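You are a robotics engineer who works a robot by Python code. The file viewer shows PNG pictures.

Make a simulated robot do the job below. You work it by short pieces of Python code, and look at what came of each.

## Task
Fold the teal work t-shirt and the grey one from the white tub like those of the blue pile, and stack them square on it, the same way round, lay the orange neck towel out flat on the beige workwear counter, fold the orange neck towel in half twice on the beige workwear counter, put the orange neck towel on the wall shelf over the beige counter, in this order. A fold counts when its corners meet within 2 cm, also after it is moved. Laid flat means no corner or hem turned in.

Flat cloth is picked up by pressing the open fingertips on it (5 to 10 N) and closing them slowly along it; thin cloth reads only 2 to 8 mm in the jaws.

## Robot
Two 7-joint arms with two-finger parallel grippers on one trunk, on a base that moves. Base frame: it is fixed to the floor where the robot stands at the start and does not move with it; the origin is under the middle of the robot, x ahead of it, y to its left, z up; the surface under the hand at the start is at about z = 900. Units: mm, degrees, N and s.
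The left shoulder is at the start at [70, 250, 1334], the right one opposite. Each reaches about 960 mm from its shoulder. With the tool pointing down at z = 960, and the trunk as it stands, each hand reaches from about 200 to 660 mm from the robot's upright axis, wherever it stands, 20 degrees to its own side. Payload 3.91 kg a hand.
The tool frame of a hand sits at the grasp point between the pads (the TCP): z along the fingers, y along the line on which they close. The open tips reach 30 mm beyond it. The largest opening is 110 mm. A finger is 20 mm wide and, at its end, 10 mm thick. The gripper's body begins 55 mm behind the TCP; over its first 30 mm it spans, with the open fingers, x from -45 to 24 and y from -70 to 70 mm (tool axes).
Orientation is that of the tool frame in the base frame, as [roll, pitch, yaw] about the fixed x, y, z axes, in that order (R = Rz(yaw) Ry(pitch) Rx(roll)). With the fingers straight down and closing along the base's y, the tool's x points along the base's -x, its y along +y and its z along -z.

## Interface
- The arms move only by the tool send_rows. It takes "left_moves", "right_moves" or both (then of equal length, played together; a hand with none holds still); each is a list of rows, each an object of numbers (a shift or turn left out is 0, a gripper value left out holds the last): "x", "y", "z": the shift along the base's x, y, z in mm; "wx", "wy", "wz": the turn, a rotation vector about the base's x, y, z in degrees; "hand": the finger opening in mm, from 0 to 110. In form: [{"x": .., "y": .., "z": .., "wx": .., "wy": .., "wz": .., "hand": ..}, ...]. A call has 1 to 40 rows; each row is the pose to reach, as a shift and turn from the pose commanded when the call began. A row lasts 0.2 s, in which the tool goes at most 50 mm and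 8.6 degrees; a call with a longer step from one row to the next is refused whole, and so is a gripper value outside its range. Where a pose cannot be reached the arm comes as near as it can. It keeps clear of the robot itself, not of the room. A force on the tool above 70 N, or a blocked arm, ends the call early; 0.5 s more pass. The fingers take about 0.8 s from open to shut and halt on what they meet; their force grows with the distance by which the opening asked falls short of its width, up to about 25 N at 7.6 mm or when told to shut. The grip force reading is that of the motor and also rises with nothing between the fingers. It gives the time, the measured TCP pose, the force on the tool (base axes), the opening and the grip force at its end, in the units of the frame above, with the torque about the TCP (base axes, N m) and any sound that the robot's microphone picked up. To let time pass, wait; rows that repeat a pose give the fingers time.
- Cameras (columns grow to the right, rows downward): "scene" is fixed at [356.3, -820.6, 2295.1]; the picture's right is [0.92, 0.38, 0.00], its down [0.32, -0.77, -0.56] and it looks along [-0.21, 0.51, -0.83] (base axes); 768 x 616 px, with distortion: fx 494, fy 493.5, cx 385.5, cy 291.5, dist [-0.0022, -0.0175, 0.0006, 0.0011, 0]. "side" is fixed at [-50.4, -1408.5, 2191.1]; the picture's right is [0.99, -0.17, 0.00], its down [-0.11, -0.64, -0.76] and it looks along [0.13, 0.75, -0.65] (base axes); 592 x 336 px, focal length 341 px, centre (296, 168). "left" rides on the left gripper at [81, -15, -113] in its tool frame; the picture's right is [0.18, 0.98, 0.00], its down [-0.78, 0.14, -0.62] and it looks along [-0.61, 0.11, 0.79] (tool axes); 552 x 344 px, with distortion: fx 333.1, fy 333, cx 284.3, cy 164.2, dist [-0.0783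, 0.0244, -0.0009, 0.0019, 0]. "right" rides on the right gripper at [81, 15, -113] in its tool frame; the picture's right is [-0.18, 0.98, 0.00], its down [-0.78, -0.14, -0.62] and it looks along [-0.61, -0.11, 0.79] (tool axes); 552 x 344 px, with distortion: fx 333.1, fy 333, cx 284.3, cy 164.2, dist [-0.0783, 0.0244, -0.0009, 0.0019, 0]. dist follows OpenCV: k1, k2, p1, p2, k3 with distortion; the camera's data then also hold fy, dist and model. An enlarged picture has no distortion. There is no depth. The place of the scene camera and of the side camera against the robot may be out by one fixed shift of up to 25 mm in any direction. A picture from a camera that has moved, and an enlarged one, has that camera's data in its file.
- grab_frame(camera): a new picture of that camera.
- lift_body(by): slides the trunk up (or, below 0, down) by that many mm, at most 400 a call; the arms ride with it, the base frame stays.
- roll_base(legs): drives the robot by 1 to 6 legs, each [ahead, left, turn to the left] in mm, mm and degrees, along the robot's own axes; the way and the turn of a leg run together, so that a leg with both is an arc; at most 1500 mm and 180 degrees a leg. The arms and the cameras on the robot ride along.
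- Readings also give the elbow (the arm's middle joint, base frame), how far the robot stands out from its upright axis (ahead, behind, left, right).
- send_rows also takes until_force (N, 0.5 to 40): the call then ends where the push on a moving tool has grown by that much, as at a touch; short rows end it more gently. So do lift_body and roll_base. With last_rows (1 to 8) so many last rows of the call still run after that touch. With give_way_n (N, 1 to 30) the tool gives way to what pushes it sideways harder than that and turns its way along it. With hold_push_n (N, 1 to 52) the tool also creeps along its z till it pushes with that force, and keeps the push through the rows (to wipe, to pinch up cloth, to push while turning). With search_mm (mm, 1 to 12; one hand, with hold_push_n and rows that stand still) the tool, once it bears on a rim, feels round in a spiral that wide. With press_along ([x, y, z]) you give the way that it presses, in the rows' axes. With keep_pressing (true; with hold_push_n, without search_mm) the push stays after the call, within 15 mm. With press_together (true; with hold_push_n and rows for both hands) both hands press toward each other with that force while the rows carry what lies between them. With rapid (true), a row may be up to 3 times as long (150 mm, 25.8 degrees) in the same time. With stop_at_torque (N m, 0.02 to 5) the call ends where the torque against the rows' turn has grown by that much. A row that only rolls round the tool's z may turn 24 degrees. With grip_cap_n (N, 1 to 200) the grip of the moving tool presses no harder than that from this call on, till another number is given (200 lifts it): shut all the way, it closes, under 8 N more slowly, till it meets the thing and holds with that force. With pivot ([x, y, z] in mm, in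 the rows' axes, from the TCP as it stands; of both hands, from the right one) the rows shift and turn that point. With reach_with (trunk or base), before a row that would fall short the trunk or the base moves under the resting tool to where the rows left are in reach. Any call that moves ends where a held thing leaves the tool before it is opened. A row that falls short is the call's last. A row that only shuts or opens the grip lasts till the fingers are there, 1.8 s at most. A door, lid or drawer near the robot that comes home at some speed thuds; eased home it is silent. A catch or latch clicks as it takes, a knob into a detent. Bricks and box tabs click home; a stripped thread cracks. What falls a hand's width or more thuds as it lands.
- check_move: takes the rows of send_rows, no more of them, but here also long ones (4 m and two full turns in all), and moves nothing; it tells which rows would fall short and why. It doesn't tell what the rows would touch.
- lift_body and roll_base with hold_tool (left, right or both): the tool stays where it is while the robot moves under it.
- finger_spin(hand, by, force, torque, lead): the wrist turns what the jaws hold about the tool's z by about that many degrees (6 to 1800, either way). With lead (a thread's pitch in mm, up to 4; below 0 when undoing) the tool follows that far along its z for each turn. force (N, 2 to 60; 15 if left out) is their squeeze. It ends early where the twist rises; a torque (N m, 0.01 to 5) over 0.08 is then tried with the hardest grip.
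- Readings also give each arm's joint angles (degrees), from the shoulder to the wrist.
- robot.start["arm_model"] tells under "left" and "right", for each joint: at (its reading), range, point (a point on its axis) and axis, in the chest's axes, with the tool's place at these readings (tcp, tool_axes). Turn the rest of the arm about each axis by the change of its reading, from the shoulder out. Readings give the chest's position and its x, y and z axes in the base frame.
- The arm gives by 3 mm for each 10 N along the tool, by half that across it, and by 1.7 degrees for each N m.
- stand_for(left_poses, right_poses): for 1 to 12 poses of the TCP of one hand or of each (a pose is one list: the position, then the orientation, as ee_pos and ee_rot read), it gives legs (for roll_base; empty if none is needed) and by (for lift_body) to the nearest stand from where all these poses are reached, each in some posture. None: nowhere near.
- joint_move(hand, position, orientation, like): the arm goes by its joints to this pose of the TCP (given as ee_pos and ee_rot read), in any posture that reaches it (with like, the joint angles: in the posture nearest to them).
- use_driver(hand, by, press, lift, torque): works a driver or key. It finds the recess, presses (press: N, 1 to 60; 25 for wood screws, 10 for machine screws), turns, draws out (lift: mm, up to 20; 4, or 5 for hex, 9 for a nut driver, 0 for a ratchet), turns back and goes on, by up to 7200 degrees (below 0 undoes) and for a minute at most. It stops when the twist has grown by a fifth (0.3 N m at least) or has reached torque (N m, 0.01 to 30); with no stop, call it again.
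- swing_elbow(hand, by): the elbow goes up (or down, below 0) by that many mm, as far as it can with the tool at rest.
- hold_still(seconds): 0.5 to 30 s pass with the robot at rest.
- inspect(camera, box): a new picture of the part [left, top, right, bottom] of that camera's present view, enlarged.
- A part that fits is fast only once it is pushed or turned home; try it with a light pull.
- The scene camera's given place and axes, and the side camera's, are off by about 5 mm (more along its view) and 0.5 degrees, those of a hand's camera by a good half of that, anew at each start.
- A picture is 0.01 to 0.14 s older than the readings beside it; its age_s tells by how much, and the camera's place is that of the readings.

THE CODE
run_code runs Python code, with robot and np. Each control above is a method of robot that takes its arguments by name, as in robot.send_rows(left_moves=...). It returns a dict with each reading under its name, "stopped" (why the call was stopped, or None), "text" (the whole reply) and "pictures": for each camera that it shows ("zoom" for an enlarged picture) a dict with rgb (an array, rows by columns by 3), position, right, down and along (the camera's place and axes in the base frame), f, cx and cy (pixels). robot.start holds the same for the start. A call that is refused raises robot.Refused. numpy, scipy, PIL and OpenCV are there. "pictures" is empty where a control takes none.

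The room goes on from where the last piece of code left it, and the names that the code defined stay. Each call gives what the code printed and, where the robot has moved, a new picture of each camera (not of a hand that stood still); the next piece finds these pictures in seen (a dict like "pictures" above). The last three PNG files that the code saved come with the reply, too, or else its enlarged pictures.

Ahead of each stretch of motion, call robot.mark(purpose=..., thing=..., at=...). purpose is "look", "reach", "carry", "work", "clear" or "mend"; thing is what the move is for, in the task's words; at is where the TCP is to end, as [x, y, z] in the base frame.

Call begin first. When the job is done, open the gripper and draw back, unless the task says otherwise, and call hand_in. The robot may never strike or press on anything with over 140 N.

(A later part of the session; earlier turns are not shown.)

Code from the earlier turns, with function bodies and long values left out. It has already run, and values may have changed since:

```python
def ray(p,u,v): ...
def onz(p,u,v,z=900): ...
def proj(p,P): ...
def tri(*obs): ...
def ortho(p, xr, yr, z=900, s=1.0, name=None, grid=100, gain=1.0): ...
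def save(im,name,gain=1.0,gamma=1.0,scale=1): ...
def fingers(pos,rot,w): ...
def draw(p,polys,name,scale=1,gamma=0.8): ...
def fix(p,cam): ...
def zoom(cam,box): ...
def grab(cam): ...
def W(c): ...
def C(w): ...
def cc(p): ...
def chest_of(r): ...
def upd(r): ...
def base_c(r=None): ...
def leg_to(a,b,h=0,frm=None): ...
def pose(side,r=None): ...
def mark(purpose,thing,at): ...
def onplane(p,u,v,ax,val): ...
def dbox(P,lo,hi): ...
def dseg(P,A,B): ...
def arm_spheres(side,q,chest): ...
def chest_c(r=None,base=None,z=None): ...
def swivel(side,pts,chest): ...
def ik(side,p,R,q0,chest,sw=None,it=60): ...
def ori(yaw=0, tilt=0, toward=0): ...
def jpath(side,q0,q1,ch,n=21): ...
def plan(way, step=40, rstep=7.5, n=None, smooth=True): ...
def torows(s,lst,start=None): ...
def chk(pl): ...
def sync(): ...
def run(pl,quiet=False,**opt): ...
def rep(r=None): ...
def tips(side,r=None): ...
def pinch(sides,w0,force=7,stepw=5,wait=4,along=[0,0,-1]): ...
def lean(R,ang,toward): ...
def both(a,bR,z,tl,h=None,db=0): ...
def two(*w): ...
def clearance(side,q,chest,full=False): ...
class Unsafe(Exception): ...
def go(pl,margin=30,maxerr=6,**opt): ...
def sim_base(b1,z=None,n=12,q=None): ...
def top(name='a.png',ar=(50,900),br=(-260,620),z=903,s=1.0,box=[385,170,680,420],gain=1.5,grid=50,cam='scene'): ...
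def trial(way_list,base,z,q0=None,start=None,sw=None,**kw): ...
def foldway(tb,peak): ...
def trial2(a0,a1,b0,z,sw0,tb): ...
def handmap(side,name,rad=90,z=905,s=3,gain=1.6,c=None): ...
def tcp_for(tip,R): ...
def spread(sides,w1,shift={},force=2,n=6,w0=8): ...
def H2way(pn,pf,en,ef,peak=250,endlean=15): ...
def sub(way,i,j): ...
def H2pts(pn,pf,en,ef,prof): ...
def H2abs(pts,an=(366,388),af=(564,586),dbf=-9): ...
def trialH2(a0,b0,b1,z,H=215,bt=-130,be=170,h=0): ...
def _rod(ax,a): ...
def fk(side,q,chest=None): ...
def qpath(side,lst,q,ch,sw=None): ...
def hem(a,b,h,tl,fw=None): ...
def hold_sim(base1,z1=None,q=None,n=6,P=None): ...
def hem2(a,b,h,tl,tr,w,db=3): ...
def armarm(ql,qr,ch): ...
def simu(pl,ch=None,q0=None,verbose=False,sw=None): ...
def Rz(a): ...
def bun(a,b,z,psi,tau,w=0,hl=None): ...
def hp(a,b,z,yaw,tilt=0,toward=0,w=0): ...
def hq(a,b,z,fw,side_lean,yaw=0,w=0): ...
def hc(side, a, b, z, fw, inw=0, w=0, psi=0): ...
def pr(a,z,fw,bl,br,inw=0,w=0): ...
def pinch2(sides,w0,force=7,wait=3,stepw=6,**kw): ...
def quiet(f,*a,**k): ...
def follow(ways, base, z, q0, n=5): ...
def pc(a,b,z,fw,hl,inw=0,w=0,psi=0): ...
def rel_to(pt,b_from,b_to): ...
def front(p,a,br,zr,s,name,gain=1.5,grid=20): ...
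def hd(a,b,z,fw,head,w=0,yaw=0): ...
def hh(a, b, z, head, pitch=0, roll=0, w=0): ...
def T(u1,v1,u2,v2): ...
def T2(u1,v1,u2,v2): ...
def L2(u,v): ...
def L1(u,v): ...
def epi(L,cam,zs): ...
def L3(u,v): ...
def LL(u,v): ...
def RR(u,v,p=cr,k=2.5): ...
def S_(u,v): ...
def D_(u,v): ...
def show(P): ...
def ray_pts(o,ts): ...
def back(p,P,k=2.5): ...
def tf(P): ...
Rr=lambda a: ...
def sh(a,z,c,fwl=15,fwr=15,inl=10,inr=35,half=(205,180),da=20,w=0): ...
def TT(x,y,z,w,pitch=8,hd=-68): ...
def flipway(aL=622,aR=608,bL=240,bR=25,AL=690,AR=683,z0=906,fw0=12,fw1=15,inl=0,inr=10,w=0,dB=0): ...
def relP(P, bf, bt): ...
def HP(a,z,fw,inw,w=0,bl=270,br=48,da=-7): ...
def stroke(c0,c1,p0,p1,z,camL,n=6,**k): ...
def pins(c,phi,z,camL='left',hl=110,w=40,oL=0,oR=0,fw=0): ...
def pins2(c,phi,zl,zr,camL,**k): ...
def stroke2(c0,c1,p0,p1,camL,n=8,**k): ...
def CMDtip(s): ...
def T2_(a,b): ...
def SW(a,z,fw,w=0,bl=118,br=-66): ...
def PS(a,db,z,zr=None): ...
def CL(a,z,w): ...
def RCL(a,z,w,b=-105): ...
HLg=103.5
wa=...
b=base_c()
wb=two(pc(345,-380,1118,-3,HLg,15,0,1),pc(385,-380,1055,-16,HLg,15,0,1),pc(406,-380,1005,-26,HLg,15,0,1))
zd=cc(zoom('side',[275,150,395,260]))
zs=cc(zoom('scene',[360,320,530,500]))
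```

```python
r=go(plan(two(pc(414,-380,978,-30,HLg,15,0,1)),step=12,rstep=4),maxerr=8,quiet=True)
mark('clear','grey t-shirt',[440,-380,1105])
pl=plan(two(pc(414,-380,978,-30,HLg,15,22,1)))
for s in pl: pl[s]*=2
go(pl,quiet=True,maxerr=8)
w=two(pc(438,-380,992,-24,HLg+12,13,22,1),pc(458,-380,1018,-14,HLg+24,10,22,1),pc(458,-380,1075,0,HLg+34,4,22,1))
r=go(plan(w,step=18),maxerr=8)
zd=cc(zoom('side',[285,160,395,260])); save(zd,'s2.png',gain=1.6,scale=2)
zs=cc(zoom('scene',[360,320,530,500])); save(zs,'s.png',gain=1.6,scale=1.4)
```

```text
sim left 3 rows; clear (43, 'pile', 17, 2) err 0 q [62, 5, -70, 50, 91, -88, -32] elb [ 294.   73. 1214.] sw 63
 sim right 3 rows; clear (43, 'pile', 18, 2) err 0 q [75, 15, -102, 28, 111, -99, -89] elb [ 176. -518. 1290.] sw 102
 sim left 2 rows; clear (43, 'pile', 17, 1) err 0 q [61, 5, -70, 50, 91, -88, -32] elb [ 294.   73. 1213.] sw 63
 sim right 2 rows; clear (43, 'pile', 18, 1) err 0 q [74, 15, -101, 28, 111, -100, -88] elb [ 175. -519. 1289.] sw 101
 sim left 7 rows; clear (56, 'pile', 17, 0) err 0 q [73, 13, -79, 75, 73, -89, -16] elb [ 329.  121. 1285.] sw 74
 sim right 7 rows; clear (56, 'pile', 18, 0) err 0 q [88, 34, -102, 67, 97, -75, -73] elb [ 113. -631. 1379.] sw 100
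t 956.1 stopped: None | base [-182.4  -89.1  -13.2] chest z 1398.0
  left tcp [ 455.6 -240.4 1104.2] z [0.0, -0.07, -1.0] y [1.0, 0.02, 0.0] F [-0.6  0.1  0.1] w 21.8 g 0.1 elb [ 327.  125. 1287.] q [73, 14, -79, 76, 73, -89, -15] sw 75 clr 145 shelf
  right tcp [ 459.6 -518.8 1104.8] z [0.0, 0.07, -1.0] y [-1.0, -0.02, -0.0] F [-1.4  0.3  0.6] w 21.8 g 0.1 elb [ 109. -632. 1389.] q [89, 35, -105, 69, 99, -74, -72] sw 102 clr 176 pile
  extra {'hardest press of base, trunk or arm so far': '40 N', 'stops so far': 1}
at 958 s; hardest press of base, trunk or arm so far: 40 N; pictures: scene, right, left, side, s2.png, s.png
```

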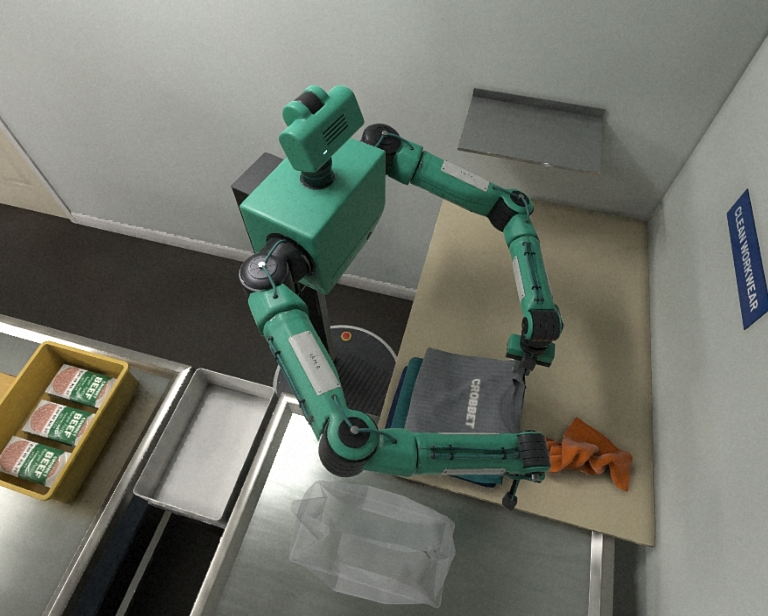

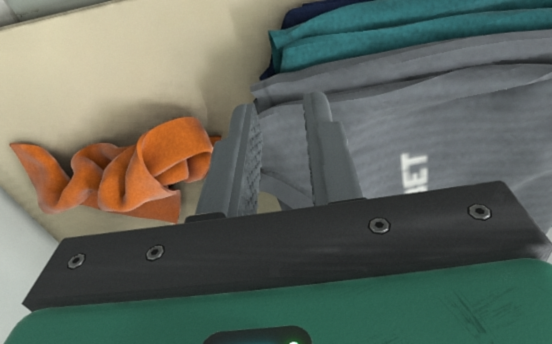

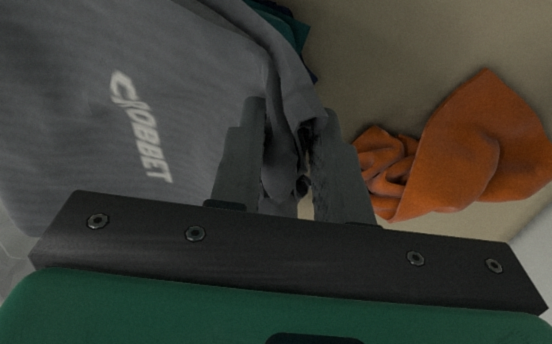

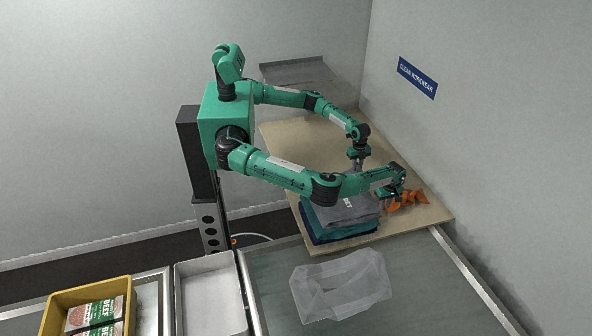

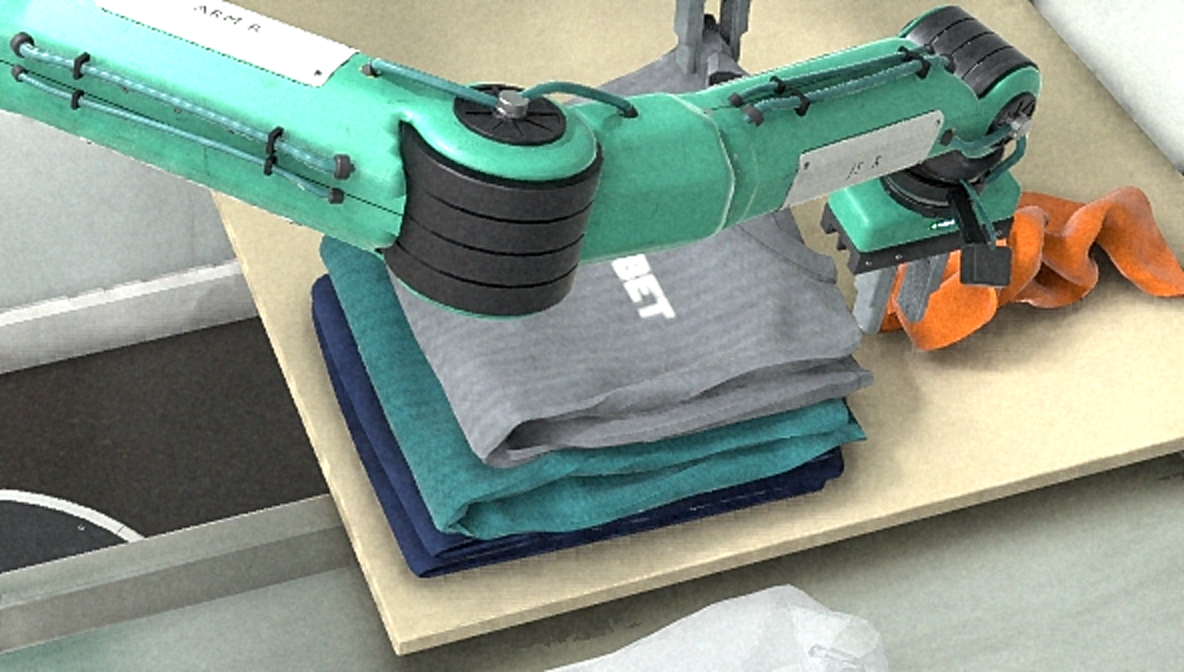

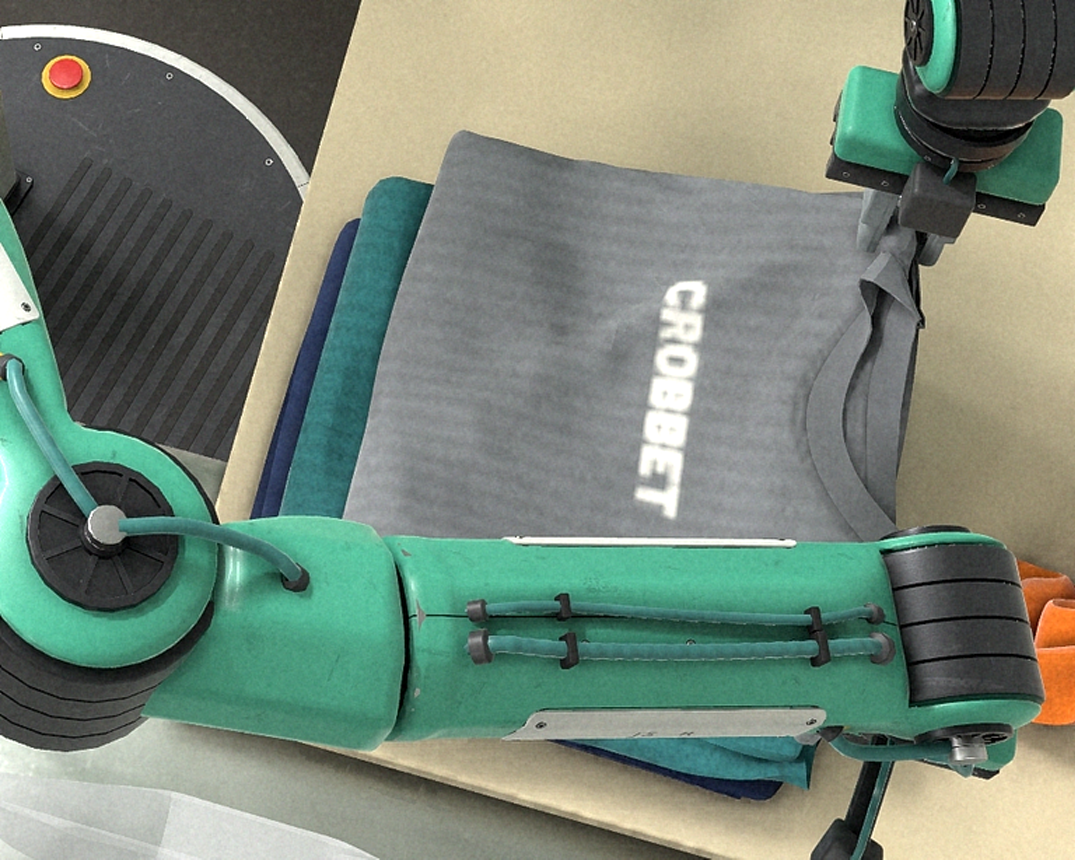

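```python
ortho(zs,(90,560),(-580,-150),990,2,'b.png',gain=1.6,grid=50)
z=zoom('left',[150,20,420,230]); save(z,'l.png',gain=2.2,scale=1.7)
z=zoom('scene',[490,335,545,400]); save(z,'s.png',gain=1.8,scale=1.2)
```

```text
at 964 s; hardest press of base, trunk or arm so far: 40 N; pictures: b.png, l.png, s.png
```

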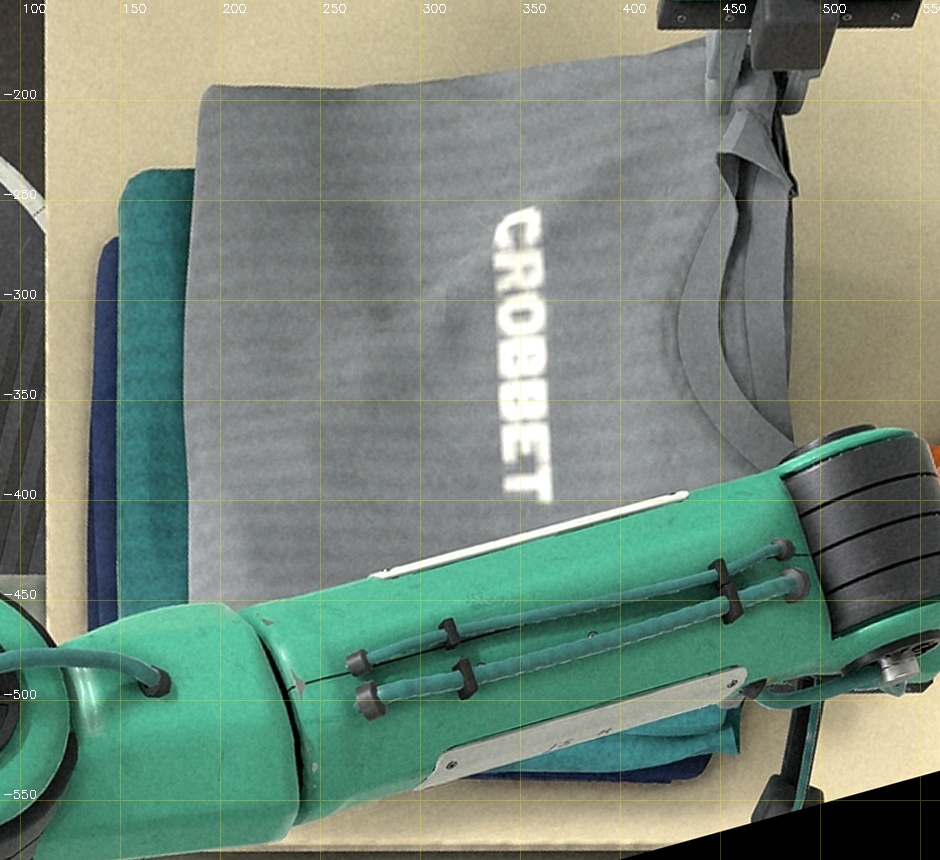

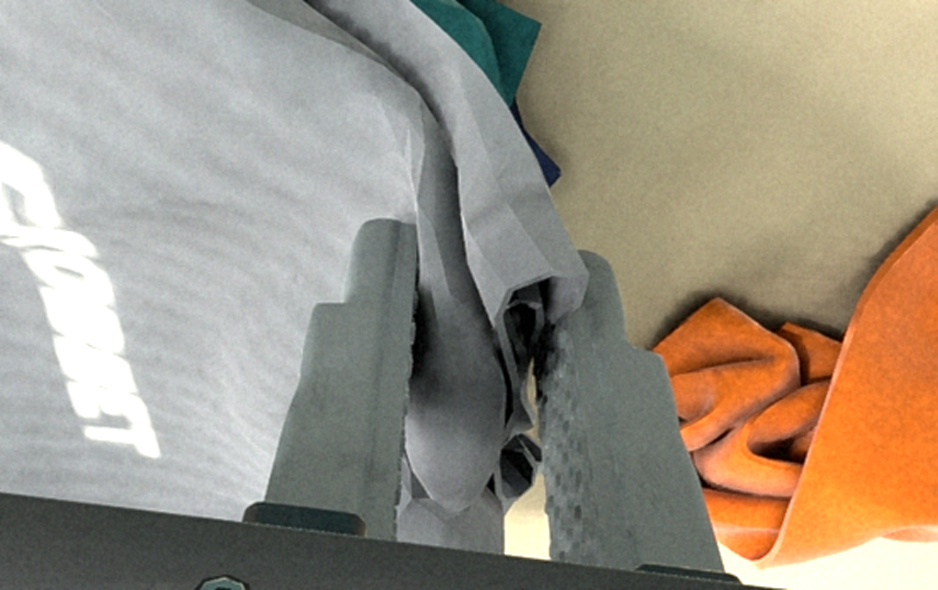

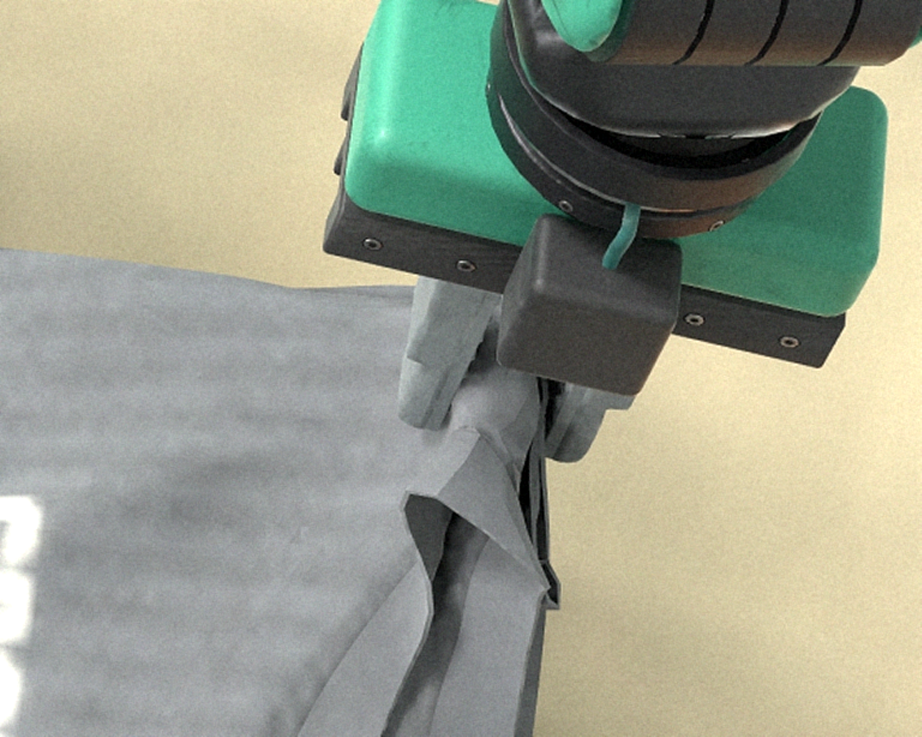

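```python
mark('mend','grey t-shirt',[198,-440,1005])
way={'right':[hc('right',340,-490,1075,0,2,40,1),hc('right',215,-444,1045,0,0,44,1),hc('right',198,-440,1022,0,0,44,1)]}
r=go(plan(way,step=40))
pr_=cc(grab('right')); save(pr_,'r.png',gain=1.6,scale=1.8)
zd=cc(zoom('side',[285,160,395,260])); save(zd,'s2.png',gain=1.6,scale=2)
zs=cc(zoom('scene',[360,320,530,500])); ortho(zs,(90,560),(-580,-150),990,2,'b.png',gain=1.6,grid=50)
```

```text
sim right 8 rows; clear (120, 'pile', 17, 7) err 0 q [89, 55, -115, 122, 75, -68, -34] elb [  -6. -715. 1384.] sw 104
t 966.4 stopped: None | base [-182.4  -89.2  -13.2] chest z 1398.8
  left tcp [ 455.1 -240.4 1104.4] z [0.0, -0.07, -1.0] y [1.0, 0.01, 0.0] F [-0.5  0.2 -0.1] w 21.8 g 0.1 elb [ 327.  125. 1287.] q [73, 14, -79, 76, 73, -88, -16] sw 75 clr 145 shelf
  right tcp [ 197.  -439.9 1052.5] z [-0.0, 0.0, -1.0] y [-1.0, -0.02, -0.0] F [-0.6  0.3  0.6] w 43.7 g 0.1 elb [ -14. -715. 1382.] q [88, 56, -114, 122, 74, -69, -34] sw 103 clr 122 pile
  extra {'hardest press of base, trunk or arm so far': '40 N', 'stops so far': 1}
at 967 s; hardest press of base, trunk or arm so far: 40 N; pictures: scene, right, side, r.png, s2.png, b.png
```

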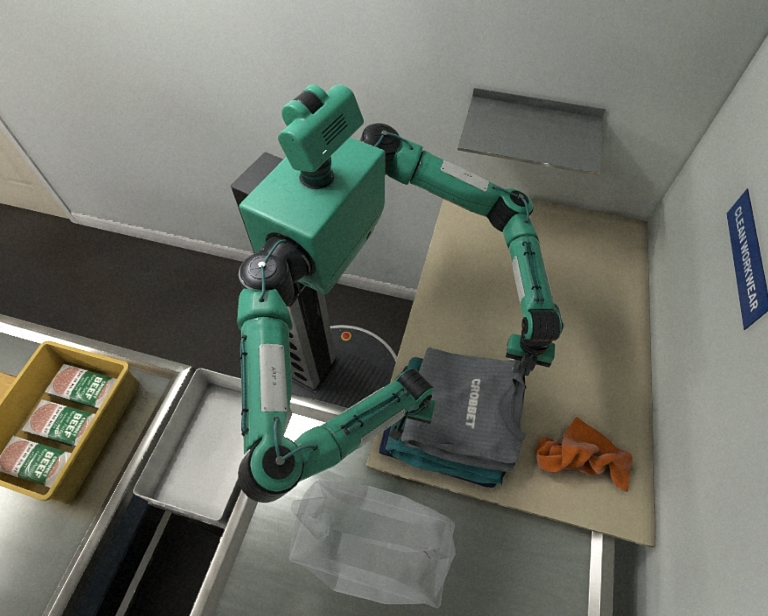

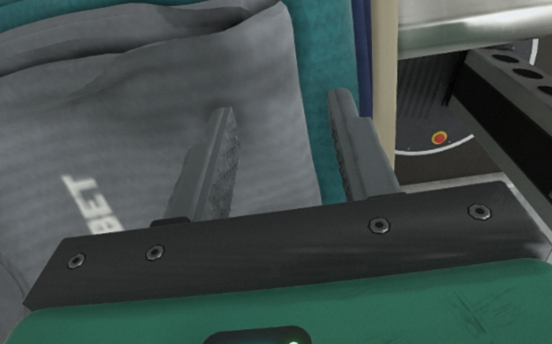

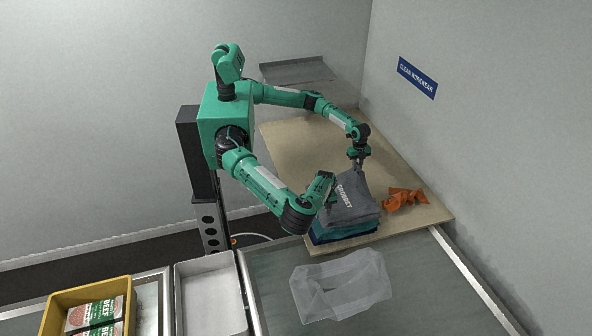

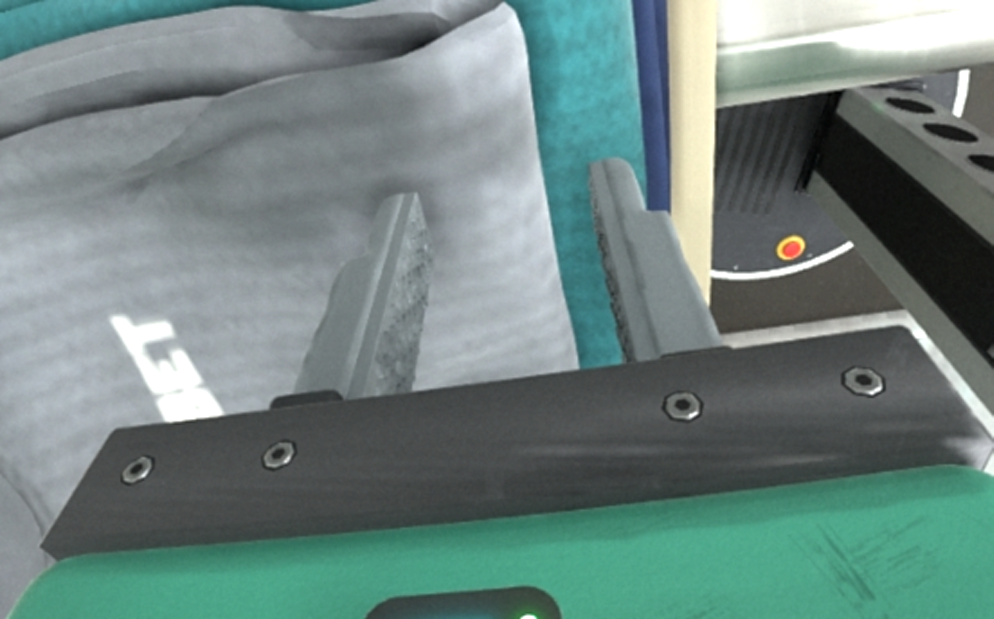

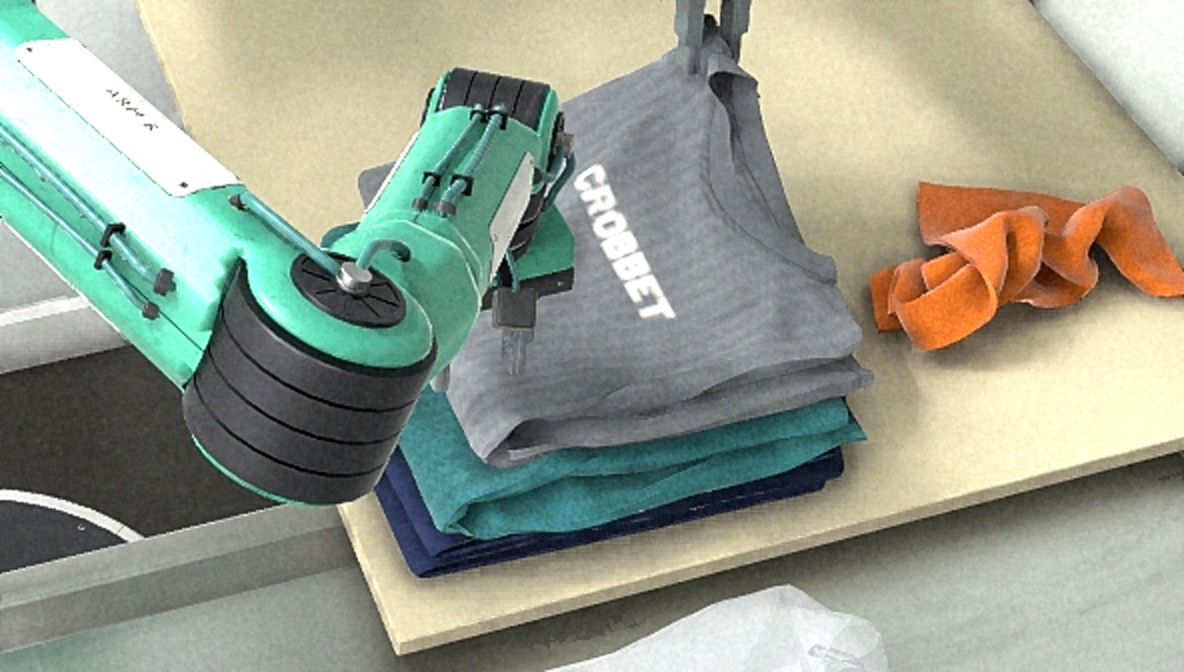

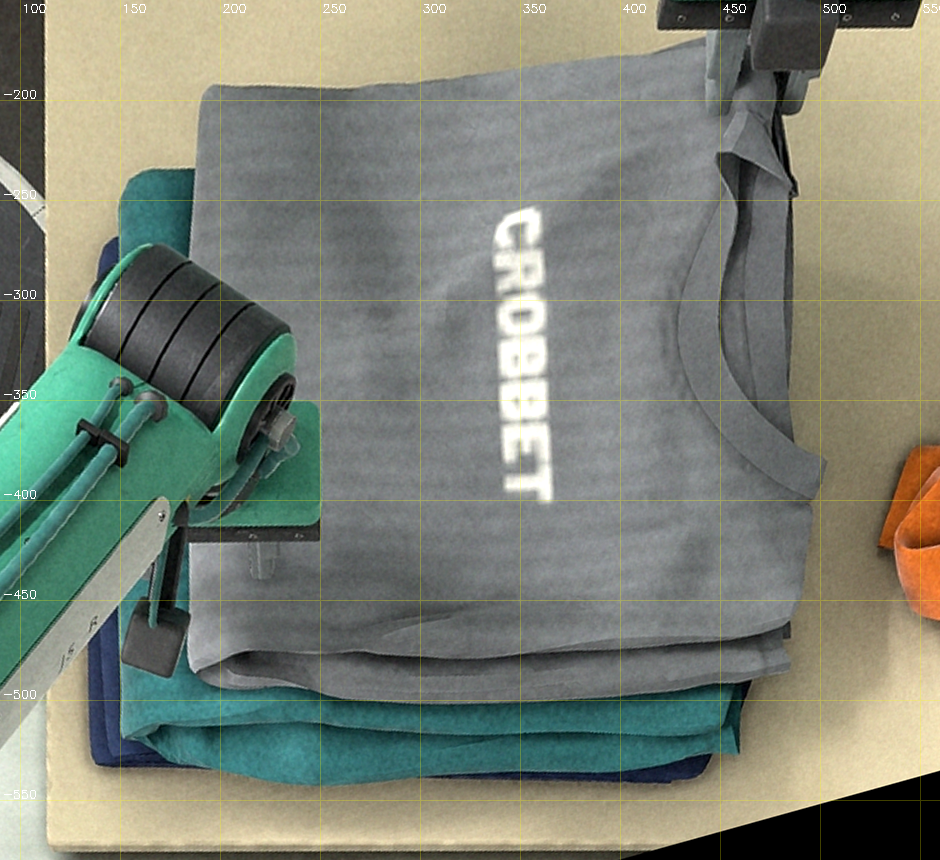

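```python
def o2px(p,a,b,z): return tuple(np.array(proj(p,np.array([a,b,z],float))).ravel())
print(tri((pr_,503/1.8,4/1.8),(zs,*o2px(zs,188,-484,990)),(zd,487/2,458/2)))
print('T',tri((pr_,112/1.8,318/1.8),(zs,*o2px(zs,365,-400,990)),(zd,676/2,316/2)))
print('teal corner',tri((zs,*o2px(zs,152,-519,990)),(zd,441/2,527/2)))
for z in (960,970,980,990,1000):
    print(z,'grey edge',[np.round(onz(pr_,u/1.8,v/1.8,z))[:2].tolist() for u,v in ((530,90),(548,190),(578,360))],'teal edge',[np.round(onz(pr_,u/1.8,v/1.8,z))[:2].tolist() for u,v in ((633,50),(645,190))])
```

```text
(array([ 191.2, -485. ,  984.2]), [2.383061027432883, 4.278359801916399, 2.1772708222462858])
T (array([ 367.2, -401.2,  986.9]), [1.371134143026255, 2.9267584874224584, 3.503841090118974])
teal corner (array([ 150.5, -510.1,  953.9]), [1.6189976391375807, 1.6189976391376304])
960 grey edge [[190.0, -452.0], [189.0, -413.0], [186.0, -322.0]] teal edge [[154.0, -460.0], [152.0, -407.0]]
970 grey edge [[190.0, -455.0], [189.0, -418.0], [186.0, -331.0]] teal edge [[156.0, -463.0], [154.0, -413.0]]
980 grey edge [[190.0, -459.0], [189.0, -423.0], [186.0, -341.0]] teal edge [[157.0, -466.0], [156.0, -418.0]]
990 grey edge [[189.0, -462.0], [188.0, -429.0], [186.0, -351.0]] teal edge [[159.0, -469.0], [157.0, -424.0]]
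1000 grey edge [[189.0, -466.0], [188.0, -434.0], [186.0, -361.0]] teal edge [[160.0, -472.0], [159.0, -429.0]]
at 967 s; hardest press of base, trunk or arm so far: 40 N; pictures: none, as the robot has not moved
```

```python
r=go(plan({'right':[hc('right',196,-440,1000,0,0,34,1),hc('right',196,-440,975,0,0,34,1)]},step=12),margin=20,until_force=2.0)
z=tips('right')[2]; print(tips('right'))
save(grab('right'),'r0.png',gain=1.5,scale=1.6)
pl={'right':[hc('right',a,-440,z,0,0,w,1) for a,w in ((199,30),(202,24),(205,18),(208,12),(209,0),(209,0))]}
r=go(pl,margin=20,grip_cap_n=12)
save(grab('right'),'r.png',gain=1.5,scale=1.6)
zd=cc(zoom('side',[285,160,395,260])); save(zd,'s2.png',gain=1.6,scale=2)
```

```text
sim right 4 rows; clear (73, 'pile', 18, 3) err 0 q [83, 53, -116, 118, 70, -65, -34] elb [   0. -709. 1359.] sw 105
t 970.2 stopped: None | base [-182.4  -89.1  -13.2] chest z 1399.1
  left tcp [ 454.9 -240.5 1104.7] z [0.0, -0.07, -1.0] y [1.0, 0.01, 0.0] F [-0.5  0.3 -0.2] w 21.8 g 0.4 elb [ 327.  124. 1288.] q [73, 14, -79, 76, 73, -88, -16] sw 75 clr 145 shelf
  right tcp [ 197.9 -440.  1004.3] z [0.0, -0.0, -1.0] y [-1.0, -0.02, -0.0] F [-1.2  0.3  0.7] w 33.7 g 0.1 elb [  -0. -707. 1361.] q [83, 53, -116, 119, 69, -65, -33] sw 106 clr 74 pile
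  extra {'hardest press of base, trunk or arm so far': '40 N', 'stops so far': 1}
[ 198.  -440.1  974.3]
 sim right 6 rows; clear (72, 'pile', 17, 0) err 0 q [83, 52, -116, 116, 71, -64, -35] elb [   9. -704. 1360.] sw 106
t 972.3 stopped: None | base [-182.4  -89.1  -13.2] chest z 1399.1
  left tcp [ 454.8 -240.5 1104.8] z [0.0, -0.07, -1.0] y [1.0, 0.01, 0.0] F [-0.5  0.2 -0.1] w 21.8 g 1.1 elb [ 327.  124. 1288.] q [73, 14, -79, 76, 73, -88, -16] sw 75 clr 145 shelf
  right tcp [ 208.7 -440.2 1005.1] z [0.0, -0.0, -1.0] y [-1.0, -0.02, -0.0] F [-1.   0.5  0.9] w 5.9 g 17.0 elb [   5. -704. 1361.] q [83, 52, -116, 117, 70, -65, -34] sw 105 clr 74 pile
  extra {'hardest press of base, trunk or arm so far': '40 N', 'stops so far': 1}
at 974 s; hardest press of base, trunk or arm so far: 40 N; pictures: scene, right, side, r0.png, r.png, s2.png
```

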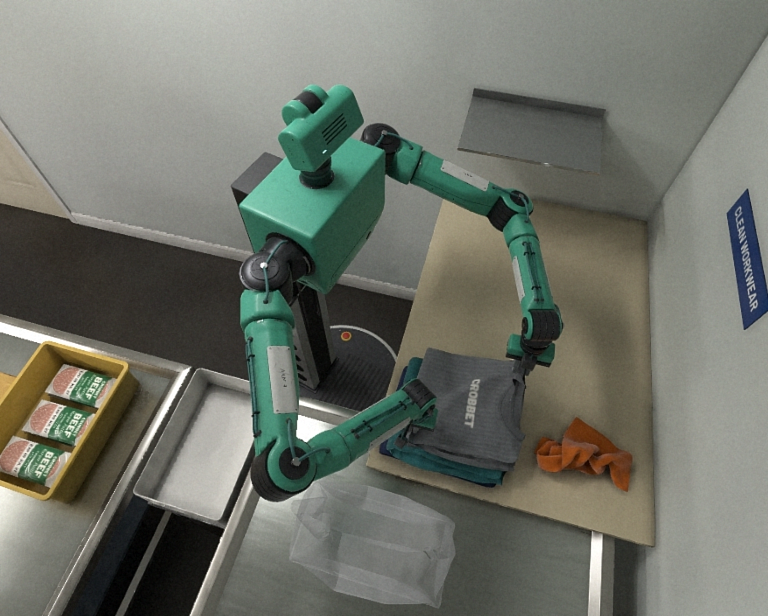

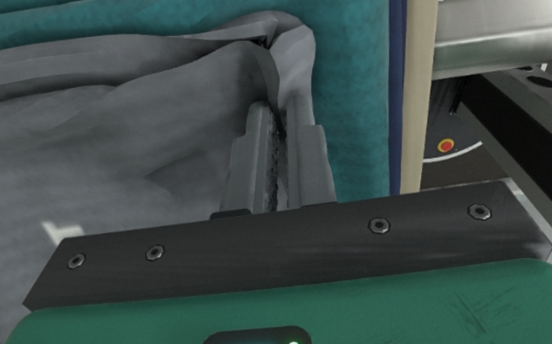

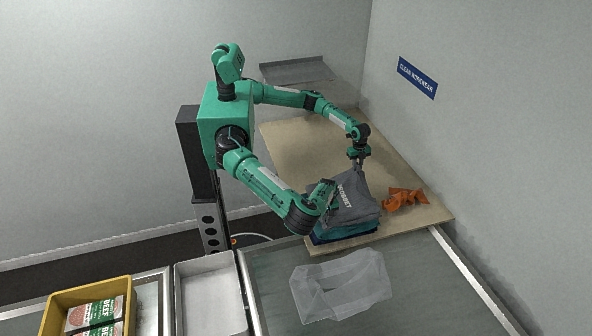

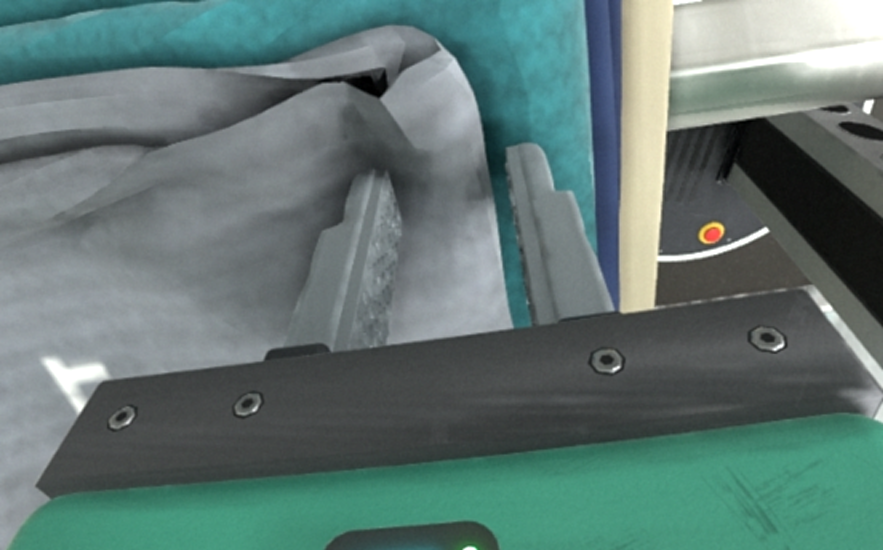

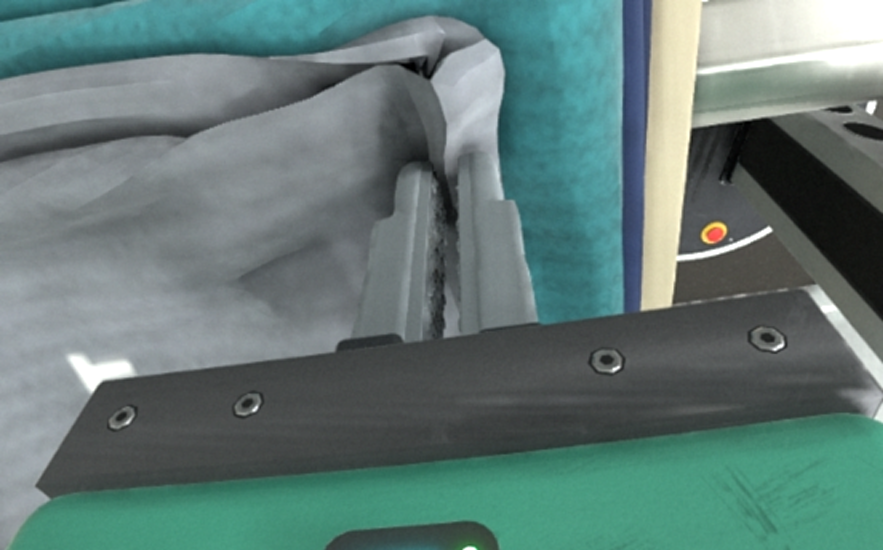

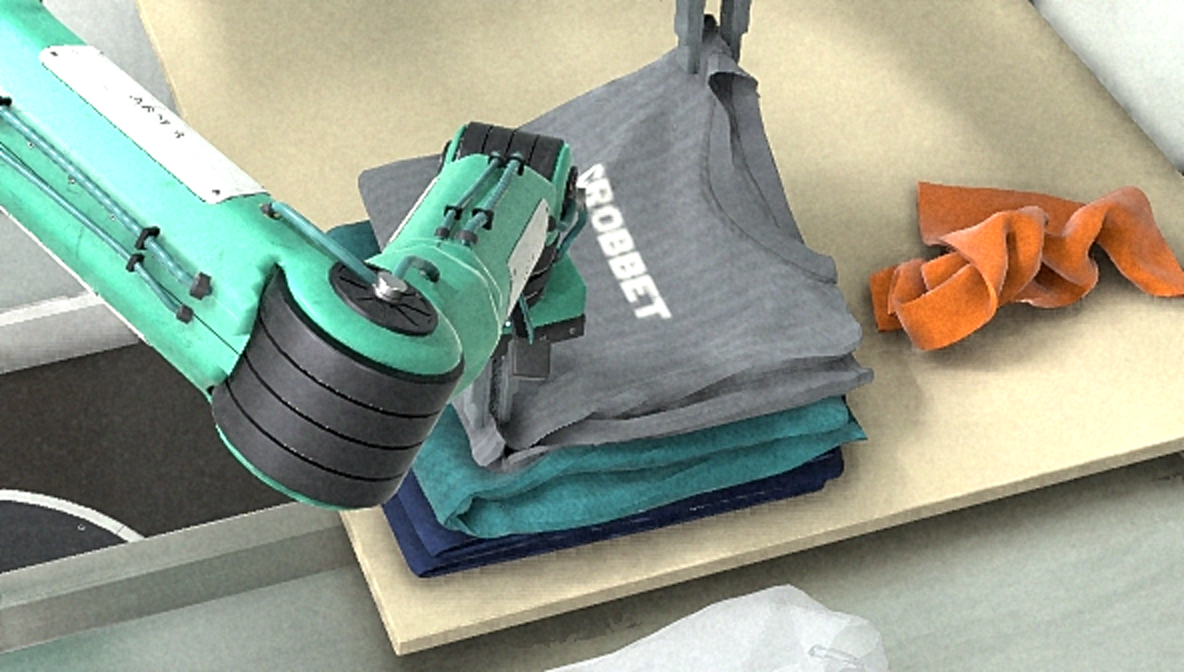

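```python
mark('mend','grey t-shirt',[168,-468,1025])
way={'right':[hc('right',205,-441,995,0,0,0,1),hc('right',186,-455,998,0,0,0,1),hc('right',168,-468,996,0,0,0,1)],
     'left':[hc('left',454,-244,1072,0,4,22,1),hc('left',436,-259,1062,-4,6,22,1),hc('left',418,-272,1048,-8,8,22,1)]}
r=go(plan(way,step=10),margin=20)
save(grab('right'),'r.png',gain=1.5,scale=1.6)
zd=cc(zoom('side',[285,160,395,260])); save(zd,'s2.png',gain=1.6,scale=2)
zs=cc(zoom('scene',[360,320,530,500])); ortho(zs,(90,560),(-580,-150),990,2,'b.png',gain=1.6,grid=50)
```

```text
sim left 7 rows; clear (140, 'pile', 17, 6) err 0 q [69, 11, -77, 73, 77, -86, -16] elb [ 318.  106. 1260.] sw 71
 sim right 7 rows; clear (86, 'pile', 17, 0) err 0 q [86, 61, -117, 123, 70, -66, -37] elb [ -44. -728. 1373.] sw 106
t 977.0 stopped: None | base [-182.4  -89.1  -13.2] chest z 1399.6
  left tcp [ 422.5 -268.2 1077.2] z [-0.14, -0.14, -0.98] y [0.99, 0.02, -0.14] F [0.1 0.4 0.3] w 21.8 g 0.2 elb [ 318.  110. 1263.] q [69, 11, -78, 74, 78, -86, -15] sw 71 clr 142 pile
  right tcp [ 168.9 -468.  1025.5] z [-0.01, -0.0, -1.0] y [-1.0, -0.01, 0.01] F [-0.1  1.3  0.4] w 5.9 g 12.6 elb [ -45. -726. 1377.] q [86, 60, -118, 123, 70, -66, -36] sw 106 clr 95 pile
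  extra {'hardest press of base, trunk or arm so far': '40 N', 'stops so far': 1}
at 980 s; hardest press of base, trunk or arm so far: 40 N; pictures: scene, right, left, side, r.png, s2.png, b.png
```

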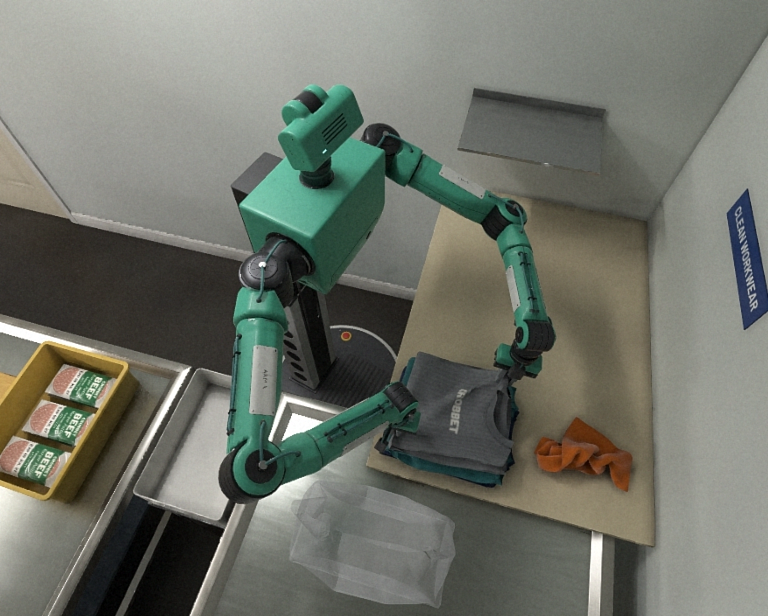

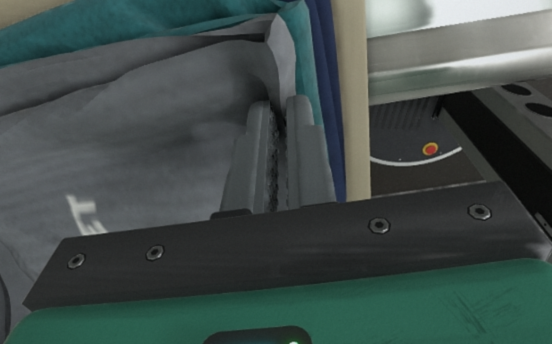

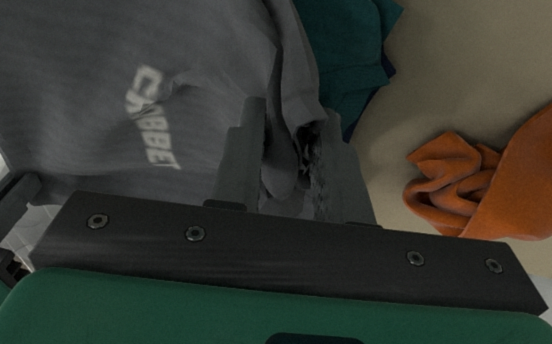

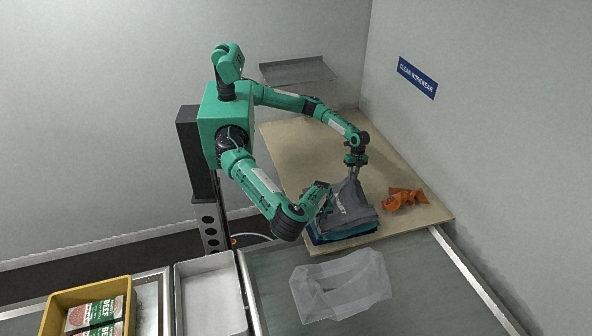

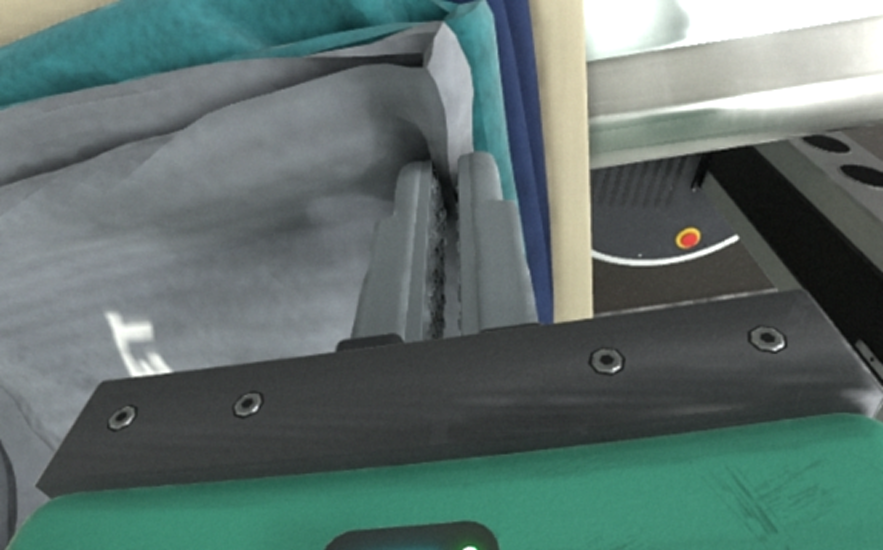

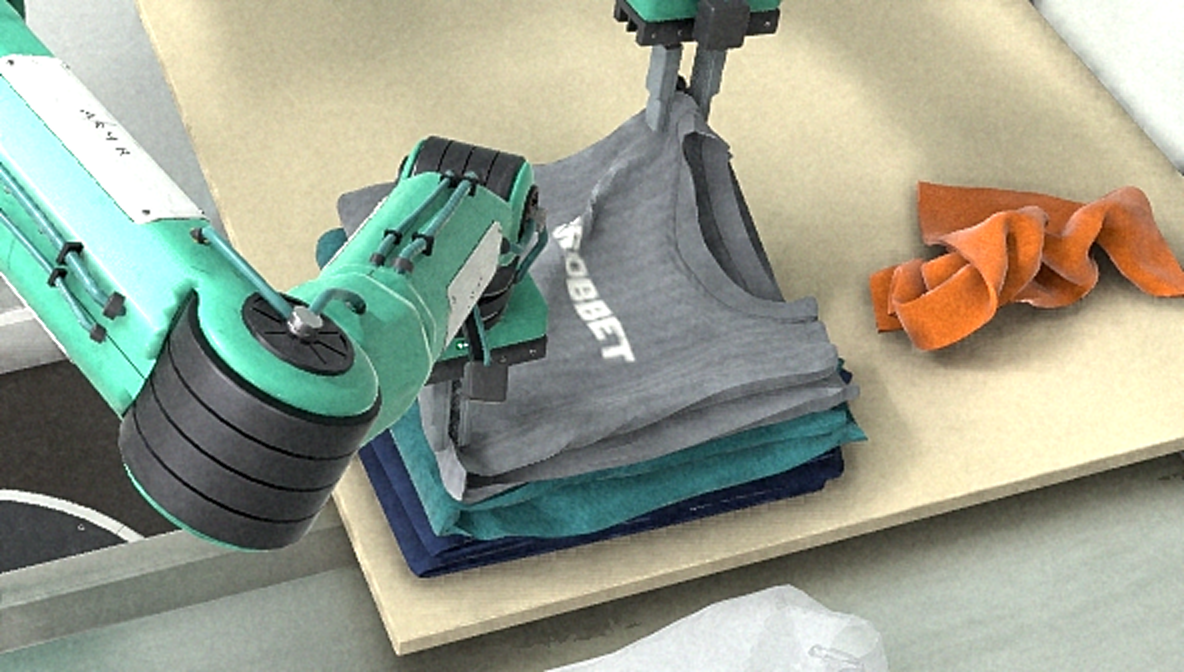

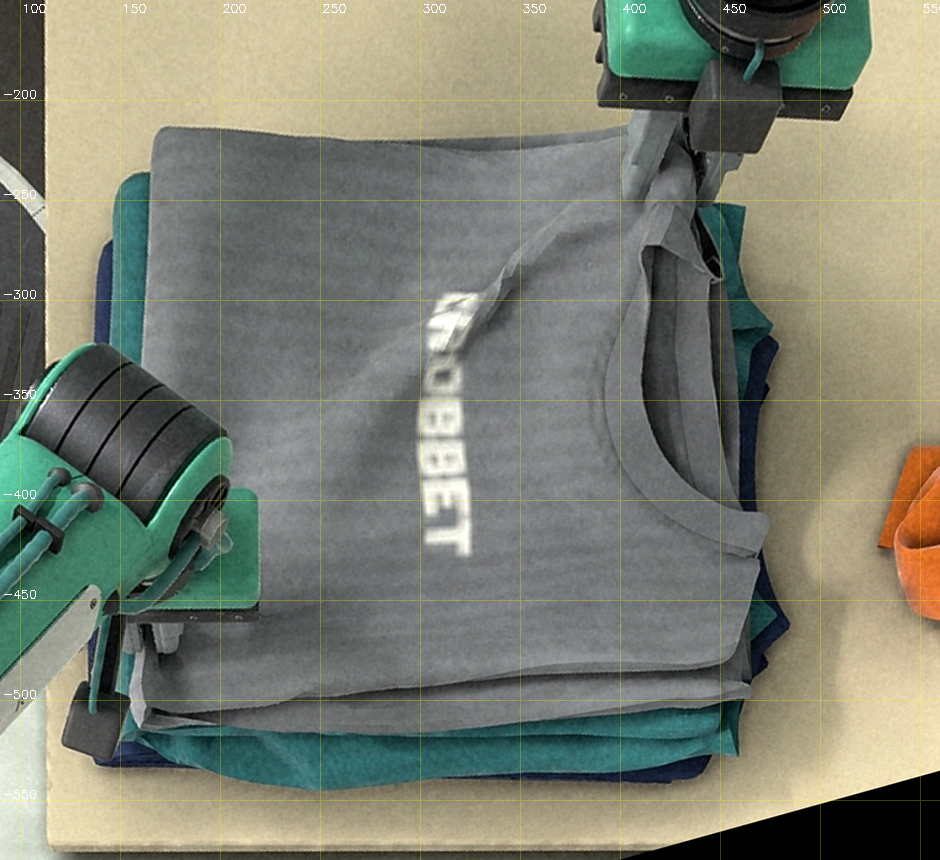

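```python
way={'right':[hc('right',163,-475,995,0,0,0,1),hc('right',162,-476,990,0,0,0,1),hc('right',162,-476,984,0,0,0,1)],
     'left':[hc('left',412,-280,1036,-12,9,22,1),hc('left',414,-281,1008,-22,11,22,1),hc('left',418,-280,984,-30,12,22,1)]}
r=go(plan(way,step=14,rstep=5),margin=20,quiet=True)
mark('clear','grey t-shirt',[450,-262,1040])
pl={'left':[hc('left',419,-280,986,-30,12,36,1),hc('left',420,-280,989,-30,12,50,1),hc('left',420,-280,989,-30,12,50,1)]}
r=go(pl,margin=20)
save(grab('left'),'l.png',gain=2.0,scale=1.6)
zd=cc(zoom('side',[285,160,395,260])); save(zd,'s2.png',gain=1.6,scale=2)
zs=cc(zoom('scene',[360,320,530,500])); ortho(zs,(90,560),(-580,-150),985,2,'b.png',gain=1.6,grid=50)
```

```text
sim left 6 rows; clear (49, 'pile', 17, 5) err 0 q [64, 3, -72, 45, 92, -90, -34] elb [ 296.   53. 1228.] sw 65
 sim right 6 rows; clear (82, 'pile', 18, 5) err 0 q [85, 61, -119, 122, 69, -64, -38] elb [ -50. -730. 1372.] sw 107
 sim left 3 rows; clear (51, 'pile', 17, 0) err 0 q [64, 2, -71, 45, 91, -91, -34] elb [ 296.   52. 1229.] sw 64
t 988.1 stopped: None | base [-182.4  -89.1  -13.2] chest z 1399.6
  left tcp [ 435.  -274.  1014.5] z [-0.48, -0.22, -0.85] y [0.87, 0.01, -0.5] F [0.1 0.6 0.8] w 50.0 g 0.0 elb [ 296.   60. 1228.] q [64, 3, -71, 47, 91, -90, -33] sw 64 clr 57 pile
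  right tcp [ 161.  -476.3 1013.3] z [-0.0, -0.01, -1.0] y [-1.0, -0.02, 0.0] F [0.1 1.5 1.2] w 5.9 g 13.0 elb [ -54. -729. 1372.] q [85, 62, -118, 123, 68, -65, -37] sw 107 clr 83 pile
  extra {'hardest press of base, trunk or arm so far': '40 N', 'stops so far': 1}
at 988 s; hardest press of base, trunk or arm so far: 40 N; pictures: scene, right, left, side, l.png, s2.png, b.png
```

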